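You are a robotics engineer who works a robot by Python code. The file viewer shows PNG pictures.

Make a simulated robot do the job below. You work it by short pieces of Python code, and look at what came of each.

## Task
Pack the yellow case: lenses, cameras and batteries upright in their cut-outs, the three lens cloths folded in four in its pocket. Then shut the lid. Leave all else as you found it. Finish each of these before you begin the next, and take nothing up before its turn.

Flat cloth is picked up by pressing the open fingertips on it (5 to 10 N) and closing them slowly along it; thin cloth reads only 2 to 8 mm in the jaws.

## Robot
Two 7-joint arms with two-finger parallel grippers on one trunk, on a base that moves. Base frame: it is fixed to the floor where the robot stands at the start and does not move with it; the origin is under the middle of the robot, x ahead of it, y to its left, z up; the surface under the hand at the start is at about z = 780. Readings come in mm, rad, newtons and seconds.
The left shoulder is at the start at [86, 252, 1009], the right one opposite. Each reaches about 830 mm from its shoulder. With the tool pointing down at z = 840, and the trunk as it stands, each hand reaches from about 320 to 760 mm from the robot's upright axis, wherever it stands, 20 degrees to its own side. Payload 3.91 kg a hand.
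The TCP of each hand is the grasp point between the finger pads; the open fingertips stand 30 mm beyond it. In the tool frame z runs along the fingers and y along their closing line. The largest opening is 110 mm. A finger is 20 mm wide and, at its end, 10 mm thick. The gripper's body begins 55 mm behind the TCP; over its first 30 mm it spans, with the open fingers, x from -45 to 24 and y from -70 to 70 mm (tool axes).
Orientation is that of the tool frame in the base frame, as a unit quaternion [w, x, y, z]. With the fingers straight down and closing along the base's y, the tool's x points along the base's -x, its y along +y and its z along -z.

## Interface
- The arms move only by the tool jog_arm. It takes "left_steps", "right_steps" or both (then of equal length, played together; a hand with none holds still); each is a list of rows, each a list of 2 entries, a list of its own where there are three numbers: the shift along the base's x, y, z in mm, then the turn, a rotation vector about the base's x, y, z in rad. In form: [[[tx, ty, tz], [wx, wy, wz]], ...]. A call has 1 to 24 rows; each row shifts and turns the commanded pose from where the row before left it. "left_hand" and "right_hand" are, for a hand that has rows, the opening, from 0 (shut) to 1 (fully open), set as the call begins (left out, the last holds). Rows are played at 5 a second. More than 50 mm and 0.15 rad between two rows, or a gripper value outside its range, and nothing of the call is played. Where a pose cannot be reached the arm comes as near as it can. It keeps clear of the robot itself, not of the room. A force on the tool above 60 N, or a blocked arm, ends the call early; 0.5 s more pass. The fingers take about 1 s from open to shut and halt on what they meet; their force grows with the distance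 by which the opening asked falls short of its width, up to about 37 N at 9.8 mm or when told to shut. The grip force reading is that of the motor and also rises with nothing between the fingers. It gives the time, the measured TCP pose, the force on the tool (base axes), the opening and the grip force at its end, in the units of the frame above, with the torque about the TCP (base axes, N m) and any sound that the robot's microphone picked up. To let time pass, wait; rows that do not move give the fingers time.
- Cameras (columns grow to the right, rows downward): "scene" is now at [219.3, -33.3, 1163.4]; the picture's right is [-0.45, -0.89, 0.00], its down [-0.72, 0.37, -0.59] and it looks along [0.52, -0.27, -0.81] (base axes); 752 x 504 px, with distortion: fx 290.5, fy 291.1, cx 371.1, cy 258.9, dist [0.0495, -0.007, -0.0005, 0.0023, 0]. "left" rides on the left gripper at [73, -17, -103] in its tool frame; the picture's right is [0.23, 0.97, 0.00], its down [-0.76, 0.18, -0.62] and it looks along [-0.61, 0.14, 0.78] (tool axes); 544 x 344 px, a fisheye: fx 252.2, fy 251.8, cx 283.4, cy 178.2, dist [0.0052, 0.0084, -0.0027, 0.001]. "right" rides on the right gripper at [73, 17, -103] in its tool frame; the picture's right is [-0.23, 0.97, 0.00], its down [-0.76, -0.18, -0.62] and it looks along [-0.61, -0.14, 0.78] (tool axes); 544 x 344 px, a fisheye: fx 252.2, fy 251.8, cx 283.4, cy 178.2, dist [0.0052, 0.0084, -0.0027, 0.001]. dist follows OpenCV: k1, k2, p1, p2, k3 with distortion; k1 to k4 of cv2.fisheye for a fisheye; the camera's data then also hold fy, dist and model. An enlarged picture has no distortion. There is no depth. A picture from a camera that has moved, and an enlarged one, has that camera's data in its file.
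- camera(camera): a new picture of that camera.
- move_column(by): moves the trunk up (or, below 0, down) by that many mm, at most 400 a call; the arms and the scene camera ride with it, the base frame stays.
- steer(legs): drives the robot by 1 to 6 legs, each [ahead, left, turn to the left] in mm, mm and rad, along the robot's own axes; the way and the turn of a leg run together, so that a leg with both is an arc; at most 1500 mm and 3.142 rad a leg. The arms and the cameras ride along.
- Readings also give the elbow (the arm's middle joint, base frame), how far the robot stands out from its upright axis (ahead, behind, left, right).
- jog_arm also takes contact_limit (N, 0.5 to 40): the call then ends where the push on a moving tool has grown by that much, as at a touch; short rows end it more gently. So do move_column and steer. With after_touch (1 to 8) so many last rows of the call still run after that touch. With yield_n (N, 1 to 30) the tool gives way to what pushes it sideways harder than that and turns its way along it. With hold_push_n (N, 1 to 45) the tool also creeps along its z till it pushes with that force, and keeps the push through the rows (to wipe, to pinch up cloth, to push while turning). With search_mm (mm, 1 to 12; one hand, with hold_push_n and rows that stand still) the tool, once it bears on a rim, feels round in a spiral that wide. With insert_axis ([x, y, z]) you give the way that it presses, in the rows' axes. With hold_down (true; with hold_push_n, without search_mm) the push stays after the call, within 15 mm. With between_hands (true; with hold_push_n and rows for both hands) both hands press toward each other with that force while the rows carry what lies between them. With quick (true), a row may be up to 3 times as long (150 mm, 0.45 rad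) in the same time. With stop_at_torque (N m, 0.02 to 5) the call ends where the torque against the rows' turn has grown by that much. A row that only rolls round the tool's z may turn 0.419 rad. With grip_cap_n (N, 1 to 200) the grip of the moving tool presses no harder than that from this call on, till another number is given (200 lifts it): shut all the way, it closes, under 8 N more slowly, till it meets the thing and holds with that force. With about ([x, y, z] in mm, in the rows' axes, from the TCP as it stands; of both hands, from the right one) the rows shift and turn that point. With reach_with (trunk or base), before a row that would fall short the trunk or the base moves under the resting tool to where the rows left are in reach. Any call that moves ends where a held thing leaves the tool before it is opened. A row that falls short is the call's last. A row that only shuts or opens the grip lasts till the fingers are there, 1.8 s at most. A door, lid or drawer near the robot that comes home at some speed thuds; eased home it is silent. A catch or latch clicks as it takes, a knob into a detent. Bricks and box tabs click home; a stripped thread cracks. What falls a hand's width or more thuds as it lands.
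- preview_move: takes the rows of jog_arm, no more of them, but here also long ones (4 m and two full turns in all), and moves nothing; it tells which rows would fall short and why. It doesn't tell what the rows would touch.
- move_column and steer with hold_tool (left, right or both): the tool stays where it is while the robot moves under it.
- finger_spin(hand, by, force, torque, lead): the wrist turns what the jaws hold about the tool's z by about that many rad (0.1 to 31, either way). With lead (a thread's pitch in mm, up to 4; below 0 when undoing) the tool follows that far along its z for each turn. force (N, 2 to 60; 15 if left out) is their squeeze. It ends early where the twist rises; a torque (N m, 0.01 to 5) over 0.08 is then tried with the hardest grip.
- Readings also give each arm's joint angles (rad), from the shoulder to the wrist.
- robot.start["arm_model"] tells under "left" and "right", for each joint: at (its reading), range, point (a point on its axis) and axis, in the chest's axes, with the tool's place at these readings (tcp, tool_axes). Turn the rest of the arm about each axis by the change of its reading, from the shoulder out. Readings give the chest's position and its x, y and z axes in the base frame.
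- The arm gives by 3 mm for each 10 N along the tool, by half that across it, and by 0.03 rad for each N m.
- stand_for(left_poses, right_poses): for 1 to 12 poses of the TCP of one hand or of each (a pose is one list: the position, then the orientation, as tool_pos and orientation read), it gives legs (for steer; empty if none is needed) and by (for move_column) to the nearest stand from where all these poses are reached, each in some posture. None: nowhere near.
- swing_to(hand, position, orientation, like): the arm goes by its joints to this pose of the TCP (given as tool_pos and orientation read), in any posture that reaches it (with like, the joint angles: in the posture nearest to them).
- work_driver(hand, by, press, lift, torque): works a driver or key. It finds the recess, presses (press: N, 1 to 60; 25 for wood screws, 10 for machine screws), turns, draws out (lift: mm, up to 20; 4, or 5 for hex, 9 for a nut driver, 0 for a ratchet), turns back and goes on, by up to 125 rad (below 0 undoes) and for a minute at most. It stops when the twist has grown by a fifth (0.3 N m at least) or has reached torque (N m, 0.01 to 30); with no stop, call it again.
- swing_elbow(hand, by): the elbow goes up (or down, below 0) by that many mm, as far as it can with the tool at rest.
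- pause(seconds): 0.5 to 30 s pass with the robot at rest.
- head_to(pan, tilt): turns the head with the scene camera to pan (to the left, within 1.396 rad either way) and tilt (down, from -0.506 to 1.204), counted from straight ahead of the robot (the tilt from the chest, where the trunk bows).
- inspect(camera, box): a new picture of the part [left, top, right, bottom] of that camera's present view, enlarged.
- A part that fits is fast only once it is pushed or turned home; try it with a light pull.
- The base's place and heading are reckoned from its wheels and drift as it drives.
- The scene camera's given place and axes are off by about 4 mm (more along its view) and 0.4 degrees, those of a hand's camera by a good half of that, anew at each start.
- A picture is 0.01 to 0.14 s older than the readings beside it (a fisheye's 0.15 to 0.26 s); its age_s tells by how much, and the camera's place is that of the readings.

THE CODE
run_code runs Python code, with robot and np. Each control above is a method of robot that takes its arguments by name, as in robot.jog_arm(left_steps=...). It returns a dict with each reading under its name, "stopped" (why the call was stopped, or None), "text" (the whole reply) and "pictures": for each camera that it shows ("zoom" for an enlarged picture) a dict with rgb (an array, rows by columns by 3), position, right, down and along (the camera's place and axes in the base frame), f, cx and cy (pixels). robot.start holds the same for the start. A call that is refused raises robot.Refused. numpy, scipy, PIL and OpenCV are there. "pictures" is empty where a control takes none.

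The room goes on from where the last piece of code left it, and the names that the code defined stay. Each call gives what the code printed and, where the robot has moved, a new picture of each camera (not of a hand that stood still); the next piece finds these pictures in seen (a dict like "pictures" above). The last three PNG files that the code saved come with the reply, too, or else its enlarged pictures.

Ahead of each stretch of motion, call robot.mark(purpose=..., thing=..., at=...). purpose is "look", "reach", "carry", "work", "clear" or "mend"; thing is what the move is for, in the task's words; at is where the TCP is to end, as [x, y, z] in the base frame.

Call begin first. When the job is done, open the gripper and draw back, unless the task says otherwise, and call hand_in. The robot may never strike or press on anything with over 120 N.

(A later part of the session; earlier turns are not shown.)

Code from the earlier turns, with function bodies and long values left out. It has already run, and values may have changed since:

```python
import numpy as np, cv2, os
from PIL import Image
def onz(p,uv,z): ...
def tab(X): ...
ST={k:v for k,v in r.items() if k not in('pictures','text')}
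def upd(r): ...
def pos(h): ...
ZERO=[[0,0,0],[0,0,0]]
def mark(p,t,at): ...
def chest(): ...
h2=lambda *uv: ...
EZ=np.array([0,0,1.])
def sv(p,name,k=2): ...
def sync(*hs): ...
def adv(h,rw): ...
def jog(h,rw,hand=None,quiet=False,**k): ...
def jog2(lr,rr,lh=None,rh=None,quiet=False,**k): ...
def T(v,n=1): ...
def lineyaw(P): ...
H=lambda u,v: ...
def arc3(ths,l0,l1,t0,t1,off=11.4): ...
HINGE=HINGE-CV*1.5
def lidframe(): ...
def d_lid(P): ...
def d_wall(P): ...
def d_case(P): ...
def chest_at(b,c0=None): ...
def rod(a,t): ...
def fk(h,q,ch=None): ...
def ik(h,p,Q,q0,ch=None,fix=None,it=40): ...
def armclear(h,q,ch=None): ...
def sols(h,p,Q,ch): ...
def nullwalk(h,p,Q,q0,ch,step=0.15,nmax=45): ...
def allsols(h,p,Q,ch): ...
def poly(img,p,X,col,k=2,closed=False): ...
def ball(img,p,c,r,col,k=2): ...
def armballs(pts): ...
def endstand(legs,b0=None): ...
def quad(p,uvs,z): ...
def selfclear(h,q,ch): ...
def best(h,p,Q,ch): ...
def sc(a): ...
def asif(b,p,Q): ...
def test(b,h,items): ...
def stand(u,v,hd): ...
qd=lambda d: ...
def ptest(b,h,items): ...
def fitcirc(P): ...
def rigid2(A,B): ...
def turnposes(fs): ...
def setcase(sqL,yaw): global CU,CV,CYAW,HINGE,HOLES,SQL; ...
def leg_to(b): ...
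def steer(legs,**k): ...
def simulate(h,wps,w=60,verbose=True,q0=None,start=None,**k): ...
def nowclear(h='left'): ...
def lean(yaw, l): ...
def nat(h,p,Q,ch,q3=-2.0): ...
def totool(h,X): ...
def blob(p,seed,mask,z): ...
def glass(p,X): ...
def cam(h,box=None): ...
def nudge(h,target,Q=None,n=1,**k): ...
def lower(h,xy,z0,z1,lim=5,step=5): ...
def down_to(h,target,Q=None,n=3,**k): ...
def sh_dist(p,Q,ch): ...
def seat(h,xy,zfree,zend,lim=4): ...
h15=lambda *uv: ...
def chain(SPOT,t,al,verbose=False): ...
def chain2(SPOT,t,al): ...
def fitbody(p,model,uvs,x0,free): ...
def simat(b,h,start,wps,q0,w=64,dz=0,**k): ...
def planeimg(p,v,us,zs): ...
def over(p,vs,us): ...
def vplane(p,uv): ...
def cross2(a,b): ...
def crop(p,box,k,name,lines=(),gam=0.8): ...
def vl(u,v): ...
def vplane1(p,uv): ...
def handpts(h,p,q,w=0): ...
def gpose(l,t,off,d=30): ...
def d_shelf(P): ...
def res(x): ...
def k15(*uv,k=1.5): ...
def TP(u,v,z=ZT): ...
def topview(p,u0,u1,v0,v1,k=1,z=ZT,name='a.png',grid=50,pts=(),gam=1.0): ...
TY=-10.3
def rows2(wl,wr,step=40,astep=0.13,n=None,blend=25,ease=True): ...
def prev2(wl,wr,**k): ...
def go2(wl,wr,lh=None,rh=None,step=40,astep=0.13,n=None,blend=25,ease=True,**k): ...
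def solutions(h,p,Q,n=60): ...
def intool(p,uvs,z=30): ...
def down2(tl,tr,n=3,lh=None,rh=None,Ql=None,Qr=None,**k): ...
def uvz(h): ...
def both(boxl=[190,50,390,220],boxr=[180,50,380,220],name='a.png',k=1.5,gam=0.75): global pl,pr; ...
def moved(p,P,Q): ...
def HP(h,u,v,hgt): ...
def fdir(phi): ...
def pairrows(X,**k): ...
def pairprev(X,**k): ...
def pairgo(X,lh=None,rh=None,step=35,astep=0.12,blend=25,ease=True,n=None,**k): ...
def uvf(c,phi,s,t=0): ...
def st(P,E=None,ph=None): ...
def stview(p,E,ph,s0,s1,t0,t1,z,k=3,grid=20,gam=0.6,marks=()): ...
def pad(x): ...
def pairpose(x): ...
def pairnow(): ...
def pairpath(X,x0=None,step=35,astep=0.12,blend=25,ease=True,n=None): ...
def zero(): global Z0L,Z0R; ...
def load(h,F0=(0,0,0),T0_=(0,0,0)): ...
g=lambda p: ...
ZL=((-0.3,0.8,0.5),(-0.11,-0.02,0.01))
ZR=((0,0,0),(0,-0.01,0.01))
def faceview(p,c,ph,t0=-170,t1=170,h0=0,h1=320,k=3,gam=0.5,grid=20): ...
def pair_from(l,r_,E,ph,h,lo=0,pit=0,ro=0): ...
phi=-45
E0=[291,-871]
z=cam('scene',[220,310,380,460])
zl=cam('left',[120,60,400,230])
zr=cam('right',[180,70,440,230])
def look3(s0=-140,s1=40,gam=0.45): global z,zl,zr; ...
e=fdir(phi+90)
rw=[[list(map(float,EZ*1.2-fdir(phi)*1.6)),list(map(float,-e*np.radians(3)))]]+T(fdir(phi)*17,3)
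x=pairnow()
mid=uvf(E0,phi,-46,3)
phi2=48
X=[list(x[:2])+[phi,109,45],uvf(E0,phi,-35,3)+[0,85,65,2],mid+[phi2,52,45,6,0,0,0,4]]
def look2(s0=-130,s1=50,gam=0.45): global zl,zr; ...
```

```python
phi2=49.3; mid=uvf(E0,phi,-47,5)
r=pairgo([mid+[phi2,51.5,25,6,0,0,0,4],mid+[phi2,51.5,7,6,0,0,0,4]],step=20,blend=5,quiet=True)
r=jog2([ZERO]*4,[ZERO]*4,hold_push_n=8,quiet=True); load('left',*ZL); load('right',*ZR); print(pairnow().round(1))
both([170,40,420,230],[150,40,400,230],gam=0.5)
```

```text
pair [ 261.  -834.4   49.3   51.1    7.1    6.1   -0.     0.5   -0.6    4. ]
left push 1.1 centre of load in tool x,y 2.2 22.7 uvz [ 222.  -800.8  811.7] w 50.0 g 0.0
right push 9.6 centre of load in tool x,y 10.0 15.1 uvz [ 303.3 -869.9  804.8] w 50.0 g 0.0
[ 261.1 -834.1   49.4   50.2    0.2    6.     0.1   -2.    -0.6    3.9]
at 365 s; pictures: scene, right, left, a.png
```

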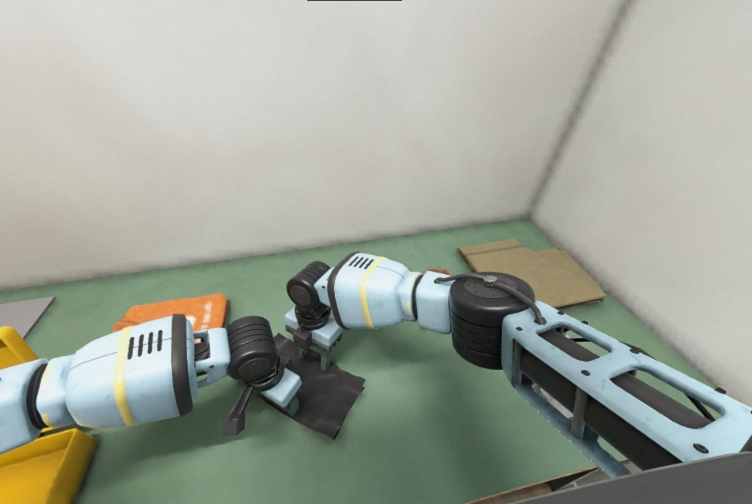

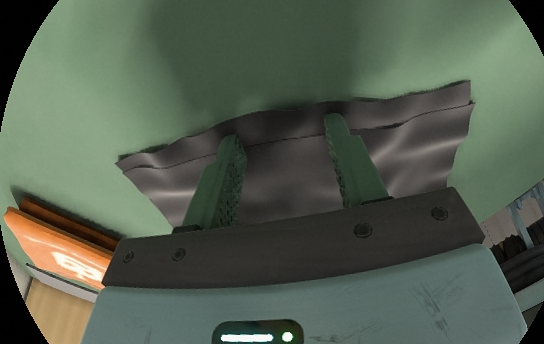

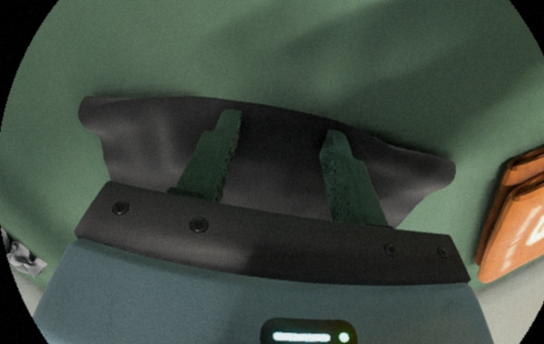

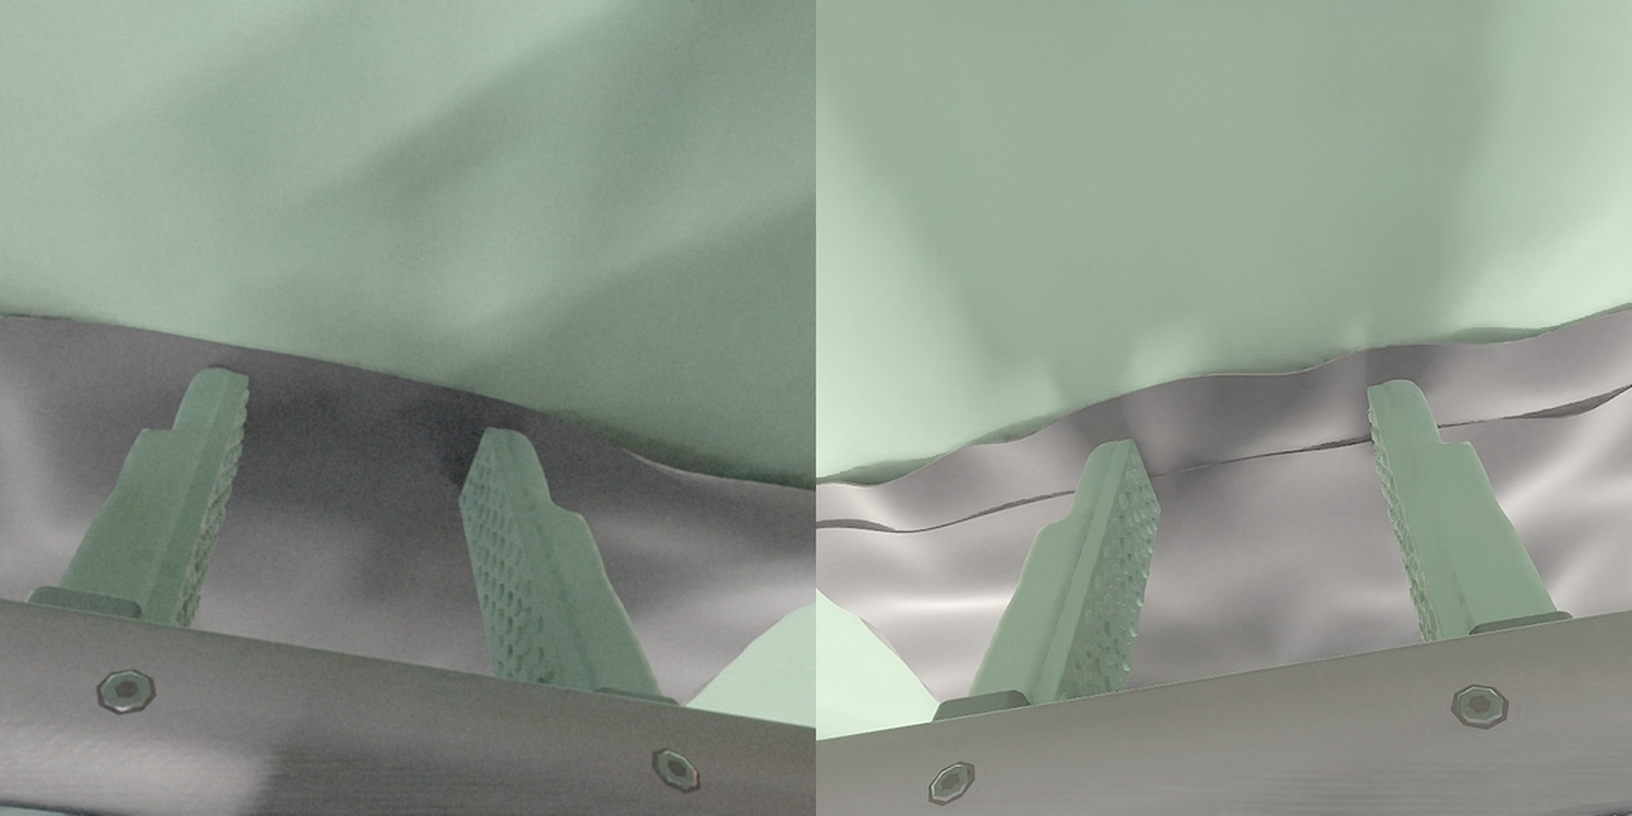

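```python
tiltR=[[0,0,0],list(map(float,fdir(phi2+90)*0.009))]
r=jog2([ZERO]*3,[tiltR,ZERO,ZERO],hold_push_n=8,quiet=True); load('left',*ZL); load('right',*ZR)
mark('work','grey lens cloth',pos('left'))
r=jog2([ZERO]*6,[ZERO]*6,lh=0,rh=0,hold_push_n=8,grip_cap_n=7.5,quiet=True); load('left',*ZL); load('right',*ZR); print(pairnow().round(1))
both([140,30,440,230],[130,30,430,230],gam=0.5)
```

```text
left push 6.4 centre of load in tool x,y 14.7 -12.3 uvz [ 222.  -800.8  811.5] w 50.0 g 0.1
right push 10.0 centre of load in tool x,y 5.7 -23.1 uvz [ 303.5 -869.7  804.8] w 50.0 g 0.1
left push 8.9 centre of load in tool x,y 6.9 6.1 uvz [ 222.5 -800.9  811.5] w 8.5 g 5.8
right push 6.7 centre of load in tool x,y -12.1 3.7 uvz [ 301.7 -868.6  805.2] w 6.5 g 17.8
[ 260.5 -833.5   49.2   48.7    0.4    6.4    0.2   -2.7   -0.1    3.9]
at 370 s; pictures: scene, right, left, a.png
```

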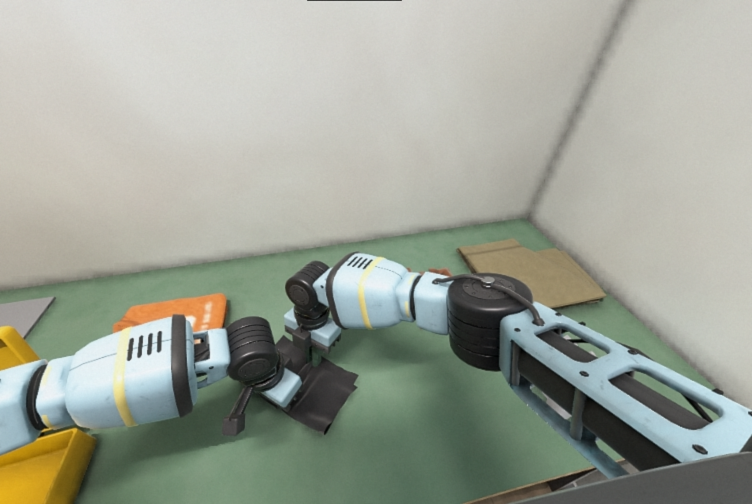

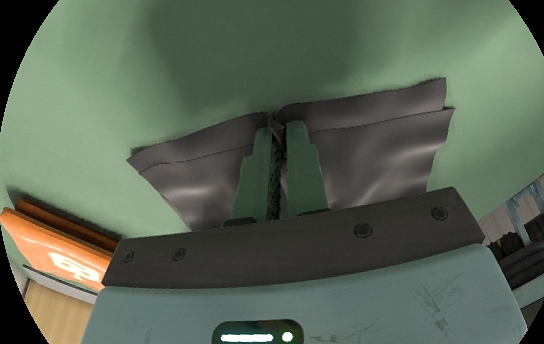

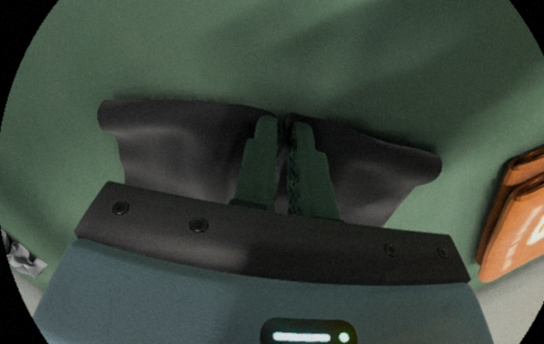

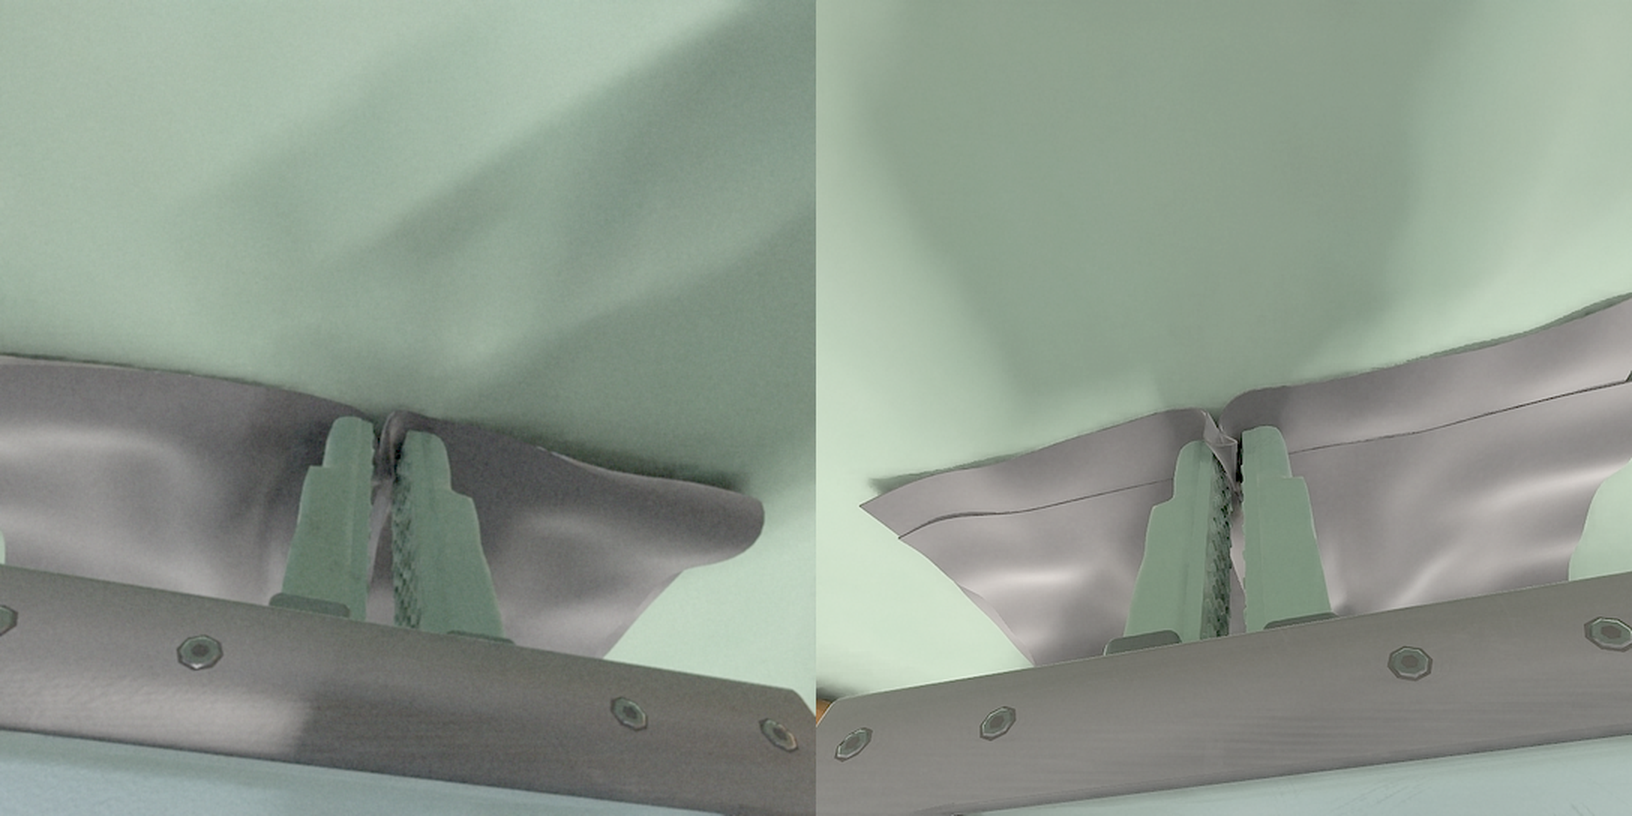

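```python
r=jog2([ZERO]*2,[ZERO]*2,lh=0,rh=0,grip_cap_n=25,quiet=True); print(ST['left_gripper_width'],ST['right_gripper_width'])
mark('carry','grey lens cloth',pairpose([160,-390,4.6,50,10])[0][0])
r=jog2([[[0,0,6.],[0,0,0]]],[[[0,0,6.],[0,0,0]]],quiet=True); sync(); x=pairnow(); print(x.round(1))
X=[mid+[phi2,50,110,5,0,0,0,2],[215,-850,25,50.5,170,3],[170,-862,4.6,50.5,185,2]]
r=pairgo(X,step=30,blend=25); 
both([200,10,380,170],[190,10,370,170],gam=0.5)
z=cam('scene',[230,350,400,500]); sv((255*(z['rgb']/255.)**0.55).astype(np.uint8),'b.png',k=1.5)
```

```text
5.5 2.8
[ 261.  -833.6   49.2   49.3    3.2    6.4    0.2   -2.1    0.9    4. ]
t 375.0 stopped: None
left [ 297.5 -697.1  996.5] z [-0.    -0.035 -0.999] yaw -95.8 F [-0.5, -2.3, 0.5] T [-0.22, -0.01, 0.02] w 2.2 g 22.1 q [1.803, 0.581, -1.576, 2.142, 1.487, -1.531, 0.073] elb [321.0, -382.8, 1190.2]
right [ 289.5 -798.2  989.5] z [ 0.008  0.039 -0.999] yaw 84.5 F [0.4, 3.0, -0.1] T [0.11, 0.0, 0.03] w 2.5 g 22.7 q [1.761, 0.297, -1.55, 1.92, 1.459, -1.557, -0.038] elb [217.1, -1106.1, 1175.0]
  > left joints allow a turn about the tool's z of: [2.967, -2.618]
  > right joints allow a turn about the tool's z of: [3.142, -2.967]
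pair [ 170.1 -862.3    4.5   49.6  184.8    2.2   -0.2   -1.5   -2.3    0.1]
at 375 s; pictures: scene, right, left, a.png, b.png
```

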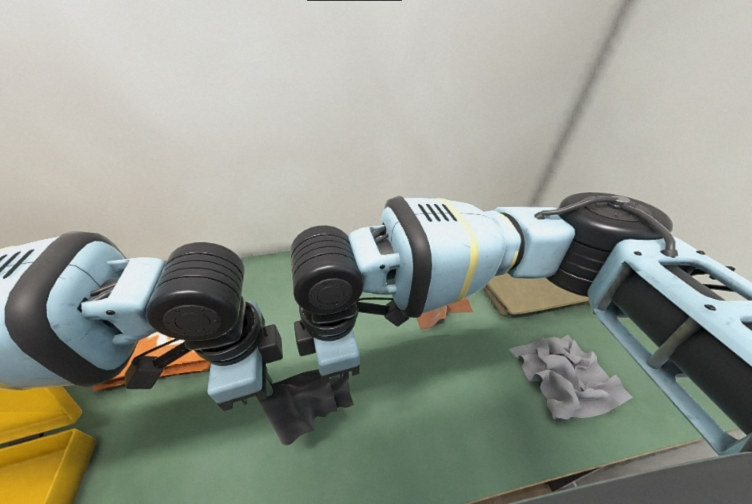

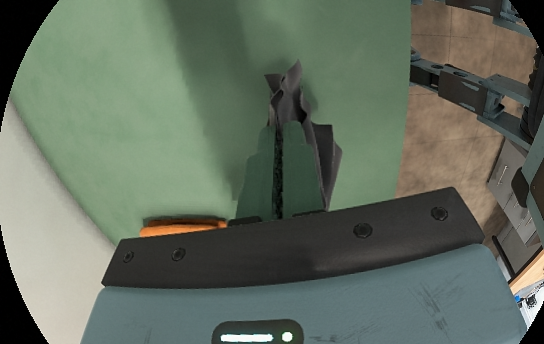

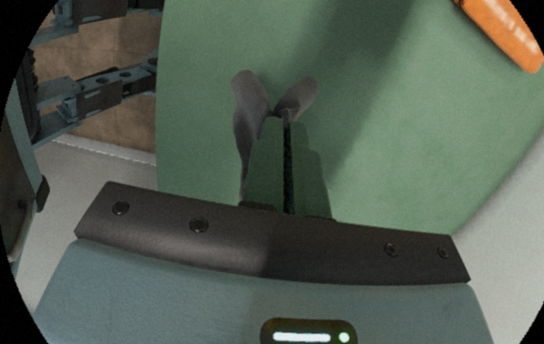

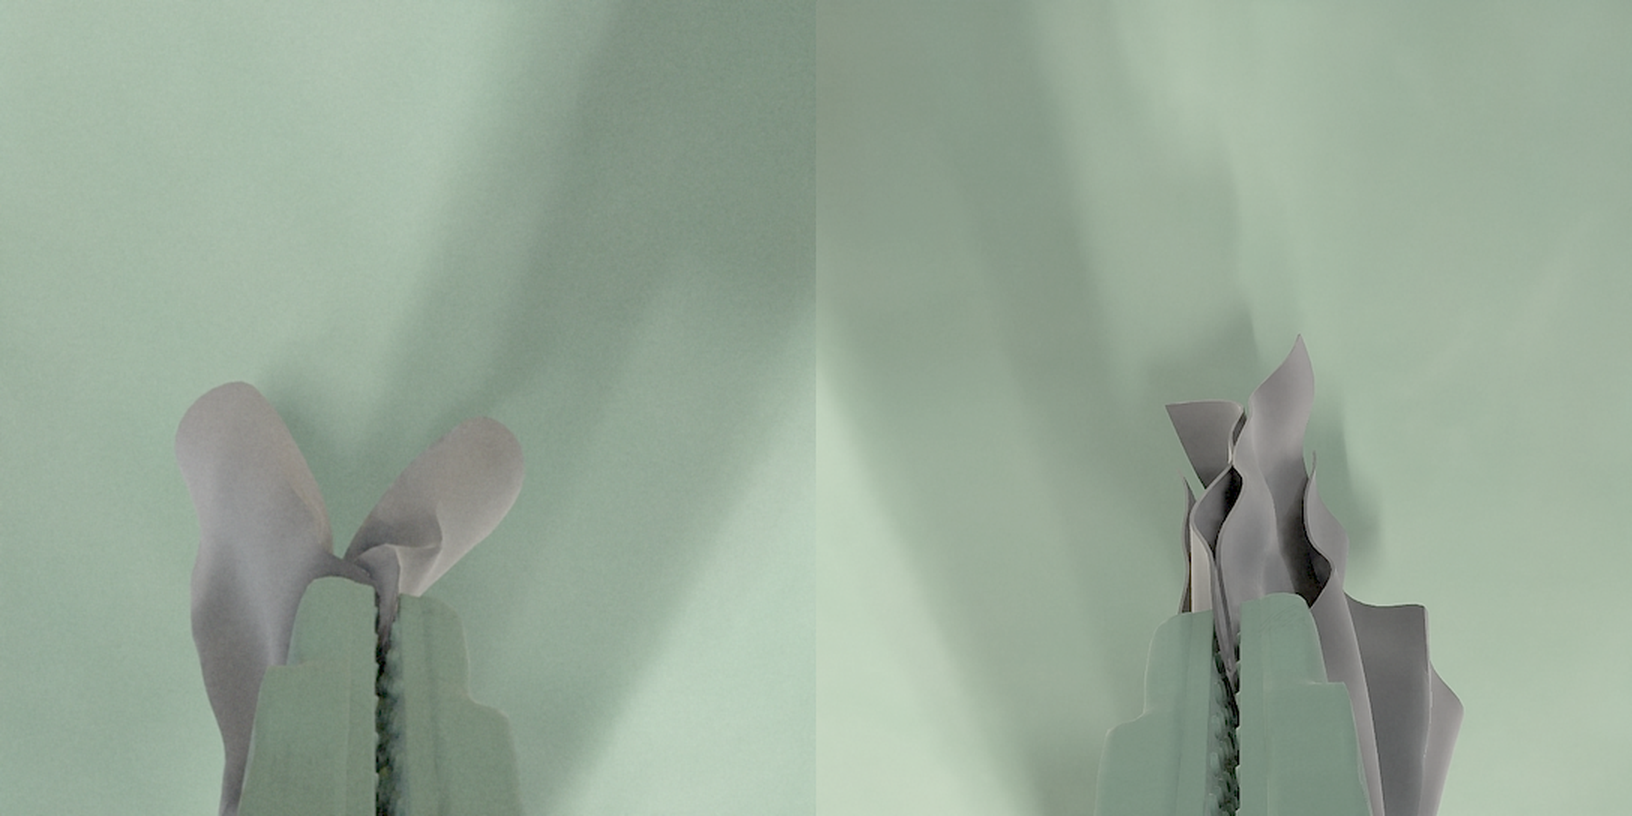

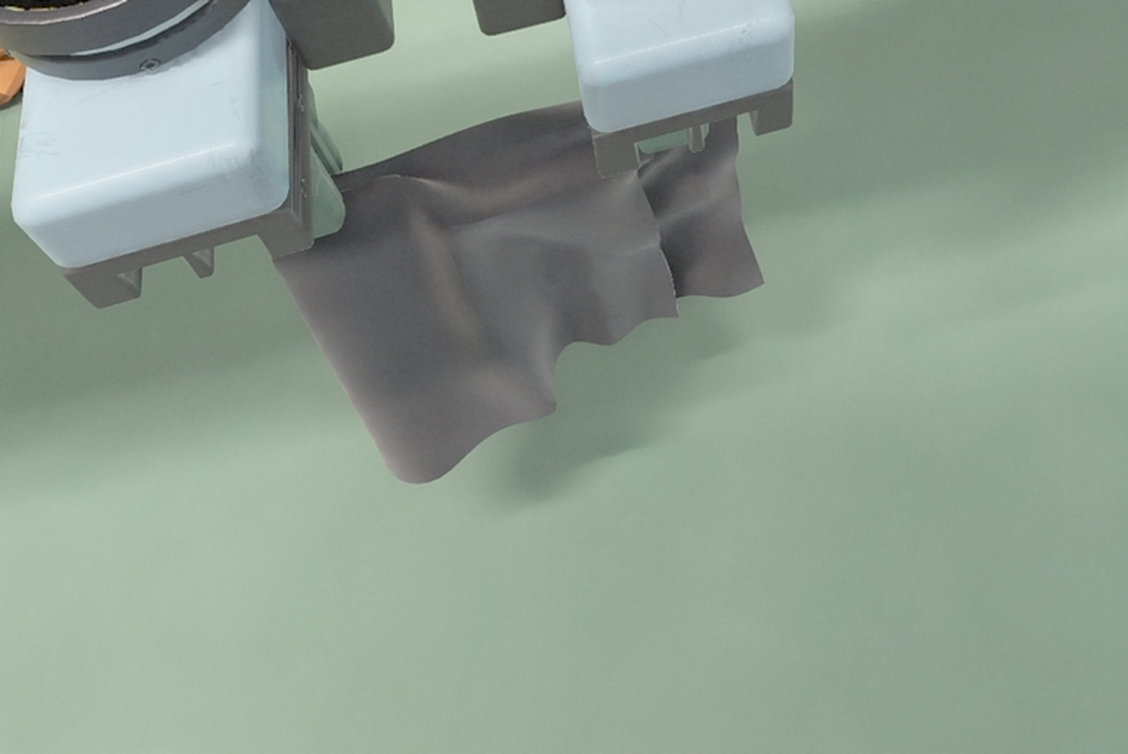

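```python
x=pairnow()
r=pairgo([[165,-862,4.6,49.3,188,2]],n=1,quiet=True)
r=steer([leg_to(stand(-350,-432,TY))]); print(pairnow().round(1))
r=upd(robot.head_to(pan=0.05,tilt=0.85)); sync()
pl=cam('left'); pr=cam('right'); sv(np.vstack([pl['rgb'],pr['rgb']]),'a.png',k=2)
s=cam('scene'); sv(s,'b.png',k=2)
```

```text
pair [ 165.1 -862.4    4.6   49.2  187.4    2.    -0.1   -1.2   -1.6    0.1]
t 380.5 stopped: None
left [ 227.5 -199.   998.9] z [ 0.    -0.035 -0.999] yaw -94.3 F [-0.4, -1.4, 0.4] T [-0.15, -0.01, 0.02] w 2.2 g 21.9 q [1.806, 0.579, -1.573, 2.155, 1.491, -1.536, 0.093] elb [248.9, 115.0, 1191.0]
right [ 221.  -299.3  992.1] z [ 0.004  0.037 -0.999] yaw 85.7 F [0.2, 2.1, -0.1] T [0.08, -0.01, 0.03] w 2.5 g 22.4 q [1.763, 0.295, -1.546, 1.936, 1.464, -1.564, -0.021] elb [162.1, -609.8, 1176.0]
base [-143.2, -232.1, -0.162] uv [-352. -433.] chest [-126.4, -237.3, 1218.6]
[  12.8 -384.2    6.    49.2  187.3    2.1   -0.1   -1.7   -1.     0. ]
at 382 s; pictures: scene, right, left, a.png, b.png
```

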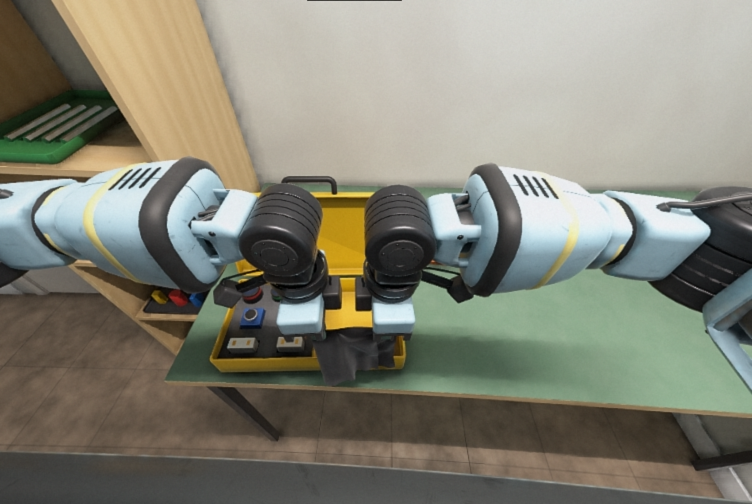

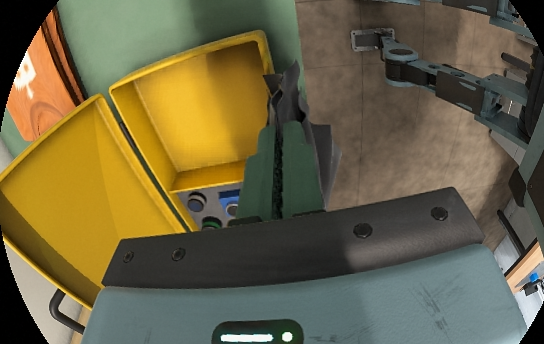

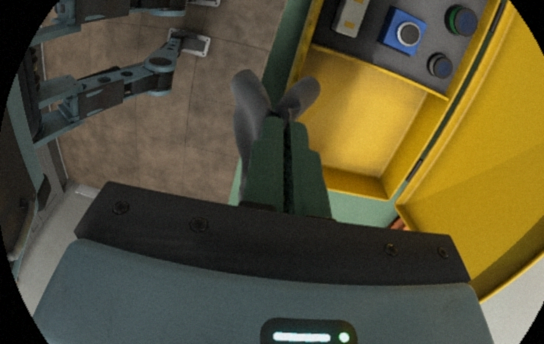

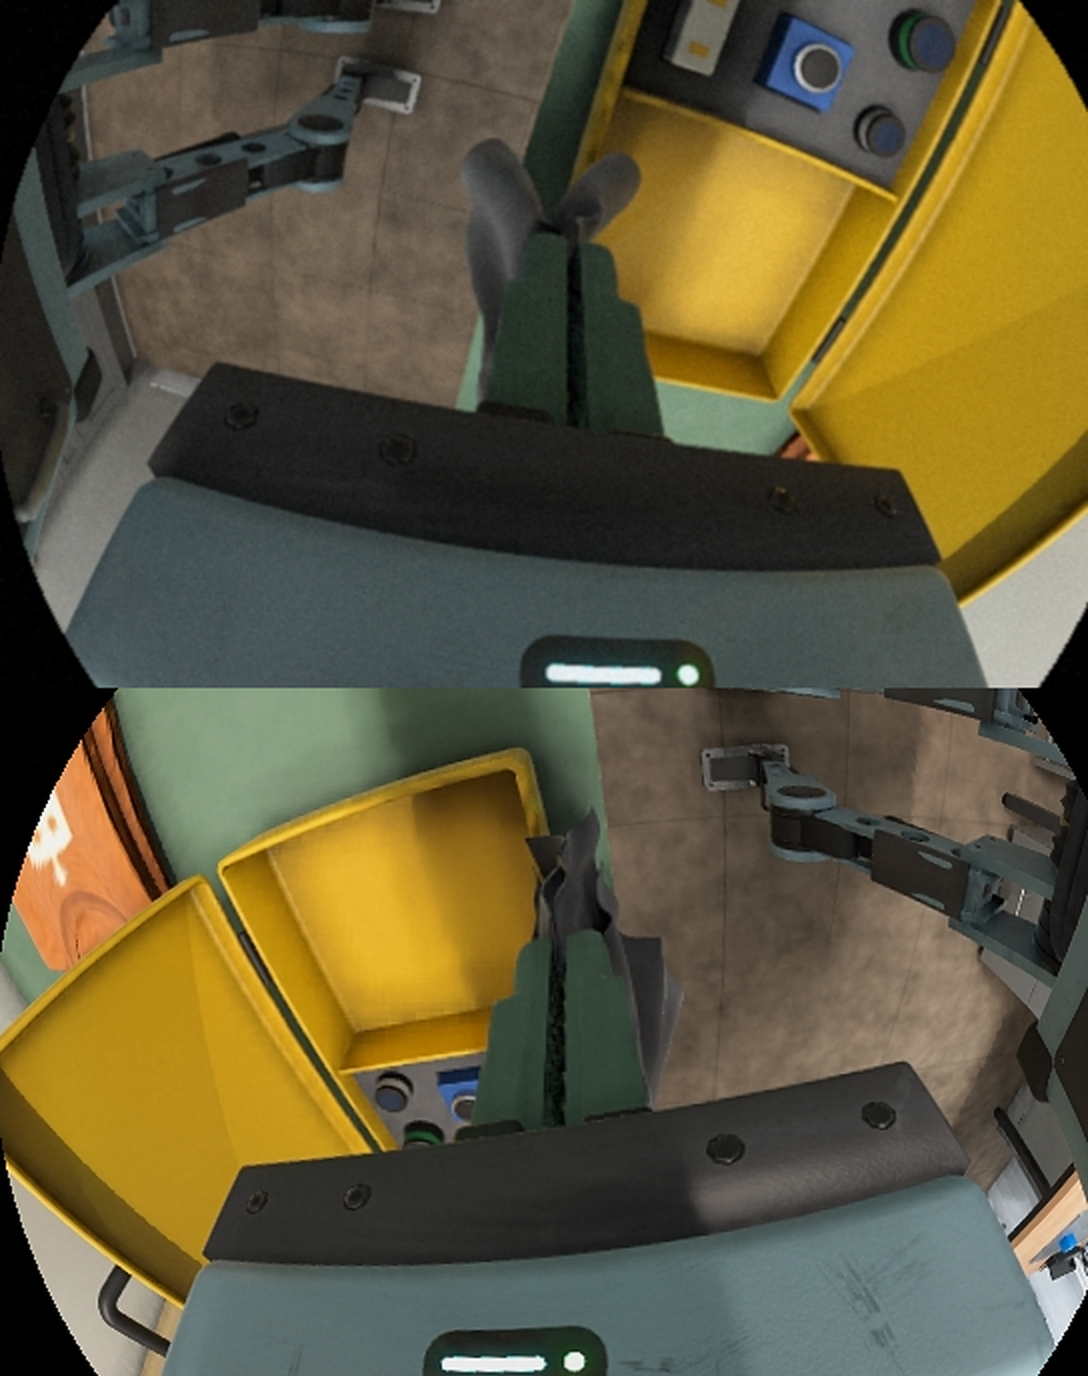

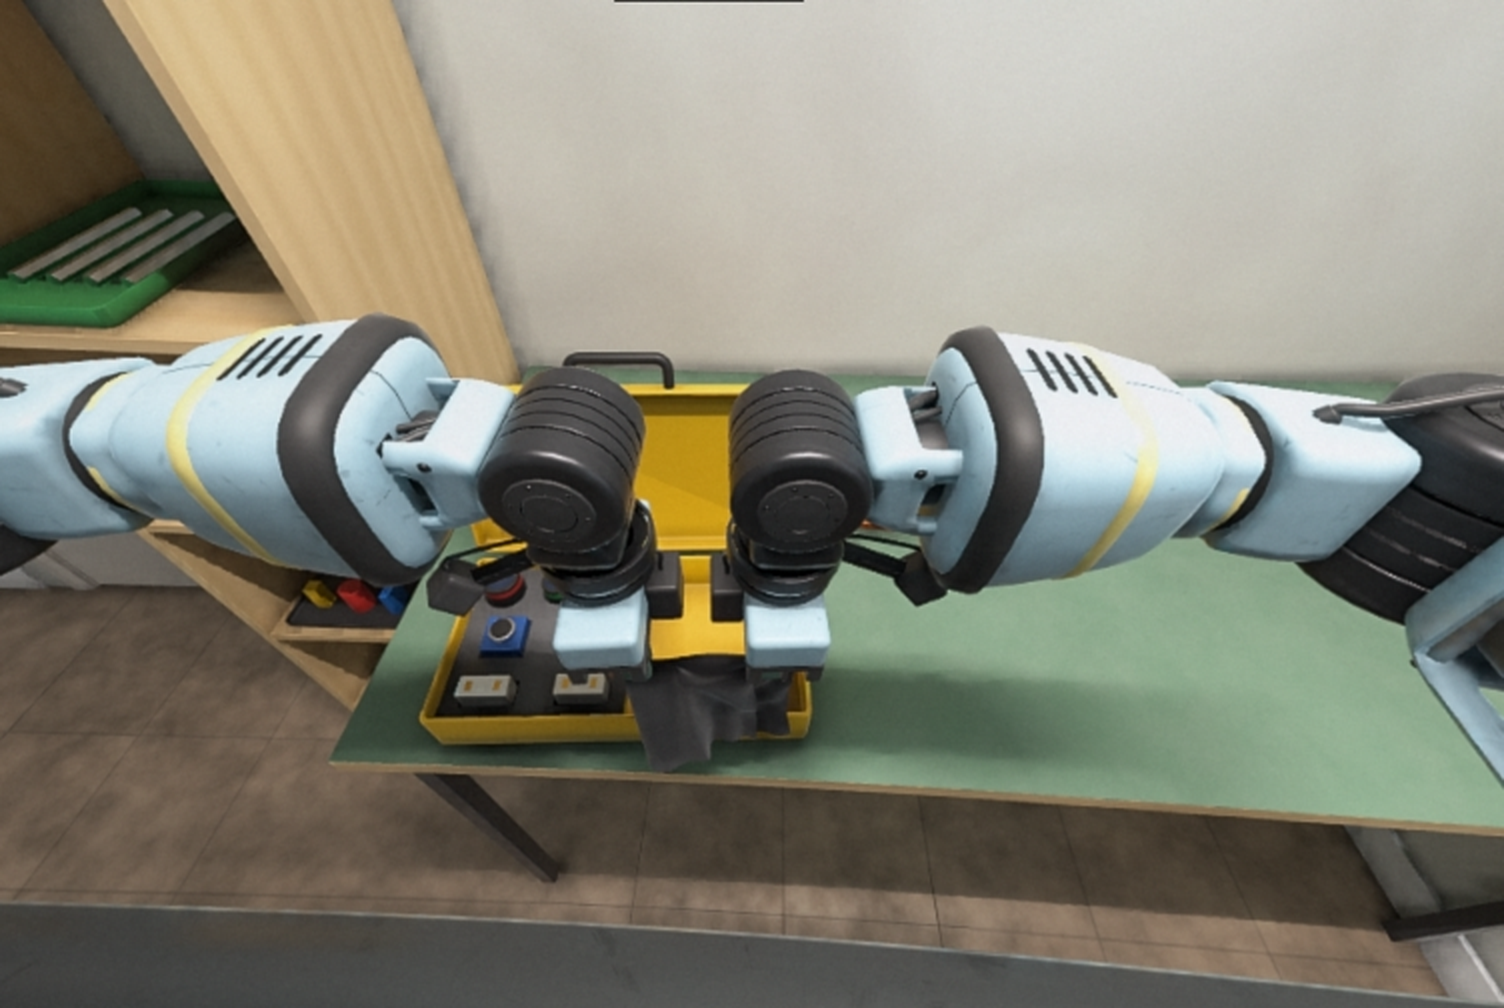

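```python
a=np.r_[onz(pl,h2((622,95),(895,199)),835),onz(pl,h2((778,396)),840),onz(pl,h2((761,354),(853,188)),786)]
b=np.r_[onz(pr,h2((514,80),(229,180)),833),onz(pr,h2((342,382)),828),onz(pr,h2((356,343),(268,165)),779)]
print(tab(a[:,:2]).round(1).tolist()); print(tab(b[:,:2]).round(1).tolist())
d=a[1]-a[0]; print(np.degrees(np.arctan2(d[1],d[0]))-TY,np.linalg.norm(d)); d=b[1]-b[0]; print(np.degrees(np.arctan2(d[1],d[0]))-TY,np.linalg.norm(d))
print(HINGE,tab(HINGE[None,:2]))
```

```text
[[24.7, -302.3], [207.4, -286.4], [220.8, -457.6], [224.1, -459.8], [209.9, -300.2]]
[[38.9, -475.3], [221.1, -459.9], [210.9, -285.7], [215.2, -285.3], [226.6, -450.2]]
4.97065573362896 183.4283207095522
4.852531705280867 182.89831375933622
[ 444.052 -187.197  843.   ] [[ 217.944 -284.005]]
at 382 s; pictures: none, as the robot has not moved
```

```python
print(pairnow())
```

```text
[  13.52  -385.15     6.008   49.051  187.019    2.024   -0.159   -1.403   -0.724    0.087]
at 382 s; pictures: none, as the robot has not moved
```

```python
ps=cam('scene'); sv(ps,'a.png',k=2)
pl=cam('left'); pr=cam('right'); sv(np.hstack([pl['rgb'],pr['rgb']]),'b.png',k=1.5)
print(ST['text'] if 'text' in ST else '')
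```

```text
at 382 s; pictures: a.png, b.png
```

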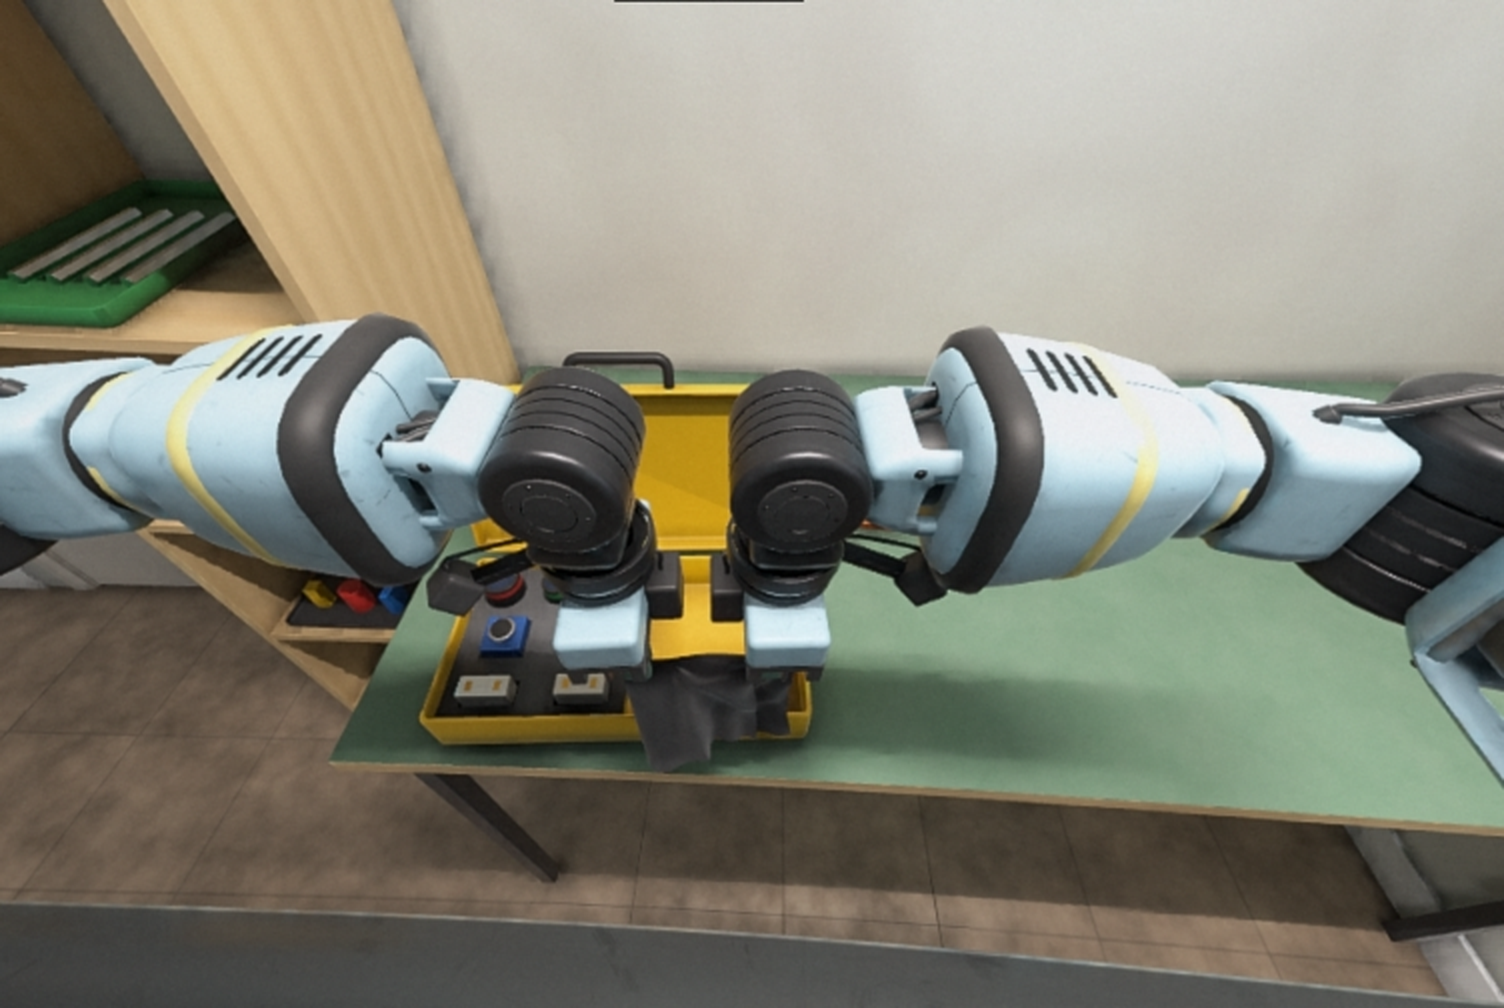

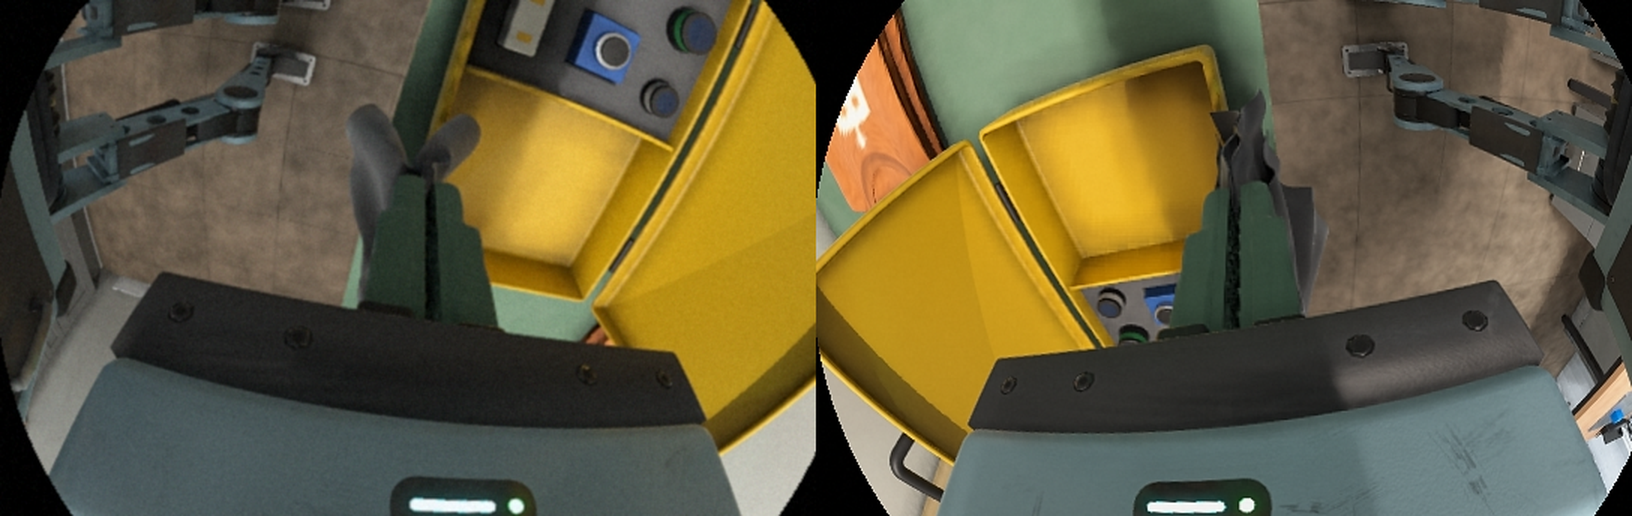

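```python
PF=[32,-389]; PH=4.9
def pk(s,h,t=0,half=49.1,lo=2,pit=0): return [*uvf(PF,PH,s,t),PH,half,h,lo,pit]
for x in [pk(-45,125),pk(20,102),pk(55,62),pk(80,25),pk(115,14),pk(125,14),pk(125,14,pit=8),pk(135,12),pk(135,12,pit=-8),pk(150,12,pit=-10)]:
    P=pairpose(x); out=[]
    for h,(p,Q) in zip(('left','right'),P):
        Hp=handpts(h,p,Q,25); q,ok=ik(h,p,Q,np.array(ST[h+'_joint angles']),chest()); c=armclear(h,q,chest())
        out+=[ok,round(d_lid(Hp).min()),round(c[0]),round(c[1])]
    print(np.round(x,1),out)
X=[pk(-45,135),pk(-35,118),pk(20,102),pk(55,62),pk(80,27),pk(115,15)]
pairprev(X)
print(st(TP(*pairnow()[:2]),PF,PH))
both([150,20,420,230],[150,20,420,230],k=1.5)
```

```text
[ -12.8 -392.8    4.9   49.1  125.     2.     0. ] [True, 214, 235, 262, True, 211, 243, 515]
[  51.9 -387.3    4.9   49.1  102.     2.     0. ] [True, 145, 187, 262, True, 142, 192, 478]
[  86.8 -384.3    4.9   49.1   62.     2.     0. ] [True, 100, 150, 263, True, 97, 147, 460]
[ 111.7 -382.2    4.9   49.1   25.     2.     0. ] [True, 64, 115, 264, True, 61, 111, 448]
[ 146.6 -379.2    4.9   49.1   14.     2.     0. ] [True, 28, 78, 255, True, 25, 75, 433]
[ 156.5 -378.3    4.9   49.1   14.     2.     0. ] [True, 18, 68, 252, True, 15, 66, 430]
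[ 156.5 -378.3    4.9   49.1   14.     2.     8. ] [True, 5, 39, 245, True, 2, 36, 419]
[ 166.5 -377.5    4.9   49.1   12.     2.     0. ] [True, 8, 58, 250, True, 5, 55, 426]
[ 166.5 -377.5    4.9   49.1   12.     2.    -8. ] [True, 22, 87, 258, True, 19, 84, 438]
[ 181.5 -376.2    4.9   49.1   12.     2.   -10. ] [True, 11, 79, 256, True, 8, 76, 435]
9 rows: every row is in reach
[[-18.1   5.4]]
at 382 s; pictures: scene, a.png
```

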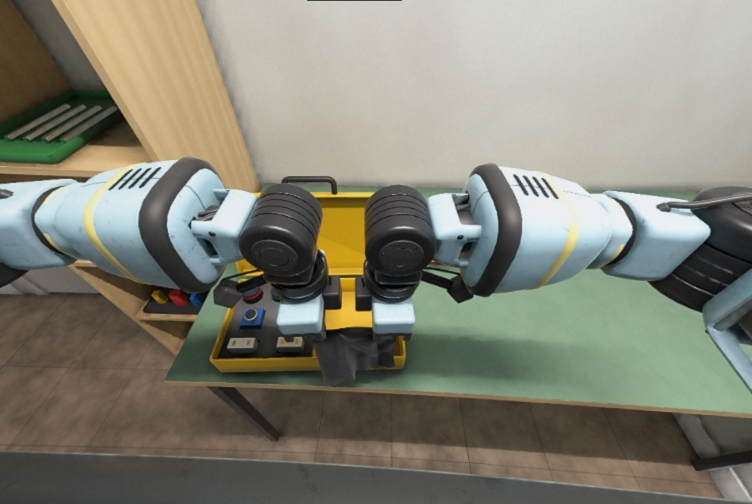

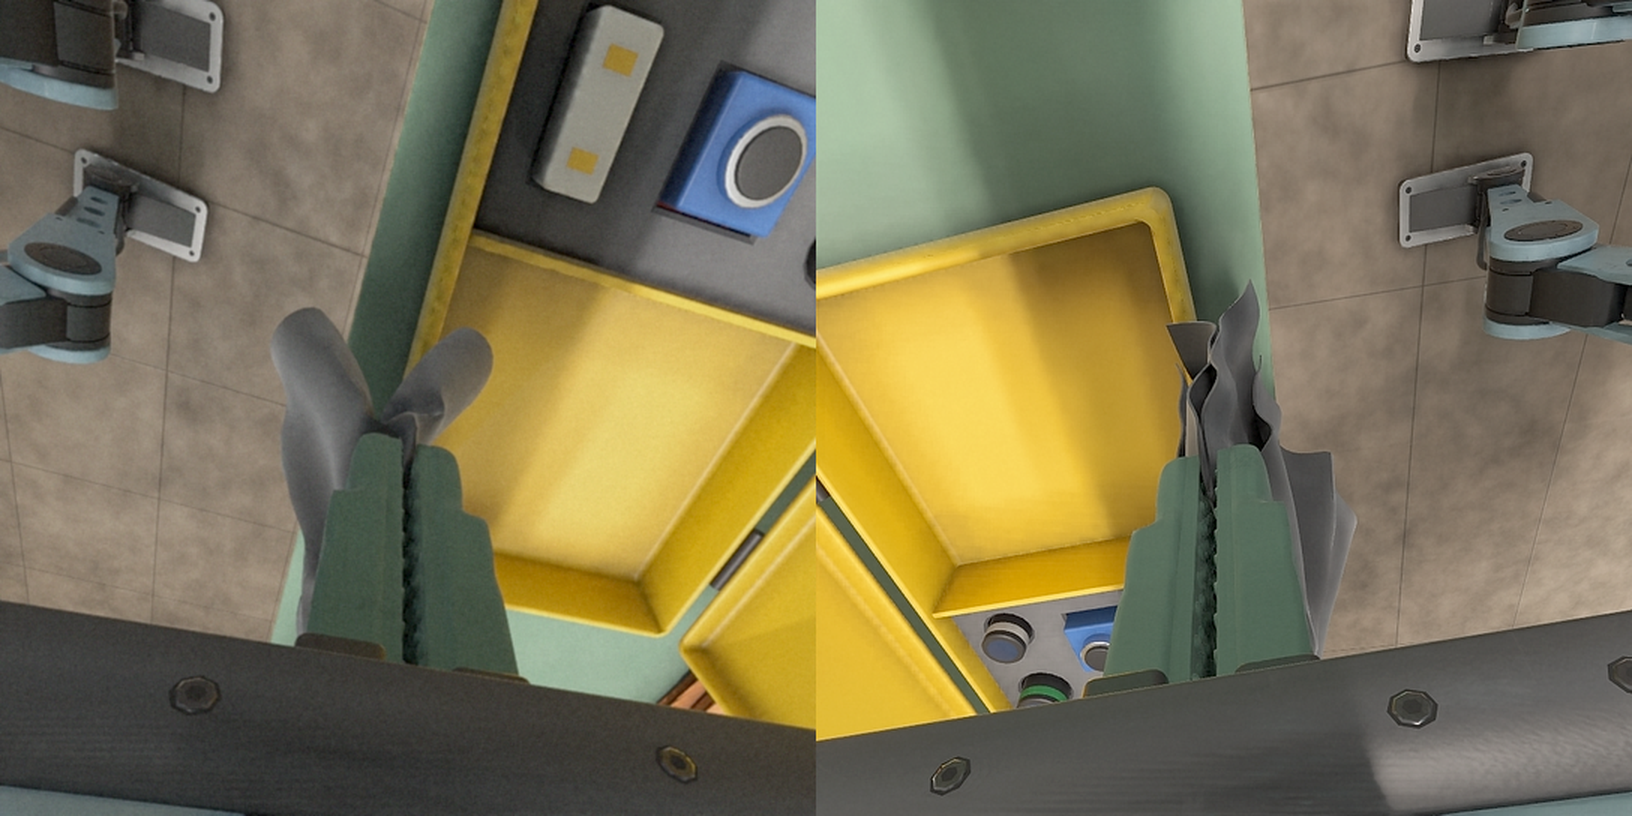

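```python
ZL=(np.array(ST['left_wrist_force']),np.array(ST['left_ft_torque'])); ZR=(np.array(ST['right_wrist_force']),np.array(ST['right_ft_torque']))
X=[pk(-48,152),pk(-42,120),pk(20,102),pk(55,62),pk(80,30)]
mark('carry','grey lens cloth into the pocket',pairpose(X[-1])[0][0])
r=pairgo(X,step=24,blend=18)
both([130,20,420,230],[130,20,420,230],k=1.5)
```

```text
t 384.4 stopped: None
left [ 326.2 -214.9  842.5] z [-0.002 -0.037 -0.999] yaw -95.5 F [-0.5, -0.3, 0.6] T [-0.12, -0.04, 0.02] w 2.2 g 21.6 q [1.573, 0.457, -1.705, 1.63, 1.281, -1.29, -0.278] elb [245.0, 77.9, 1115.0]
right [ 317.1 -314.6  834. ] z [ 0.006  0.032 -0.999] yaw 84.7 F [-0.2, 1.0, -0.1] T [0.04, -0.04, 0.04] w 2.5 g 21.8 q [1.543, 0.187, -1.684, 1.396, 1.281, -1.318, -0.38] elb [156.0, -573.0, 1100.9]
  > left joints allow a turn about the tool's z of: [2.793, -2.618]
  > right joints allow a turn about the tool's z of: [4.014, -2.618]
pair [ 111.5 -382.2    4.8   49.    30.     2.    -0.1    0.    -0.5   -0.1]
at 384 s; pictures: scene, right, left, a.png
```

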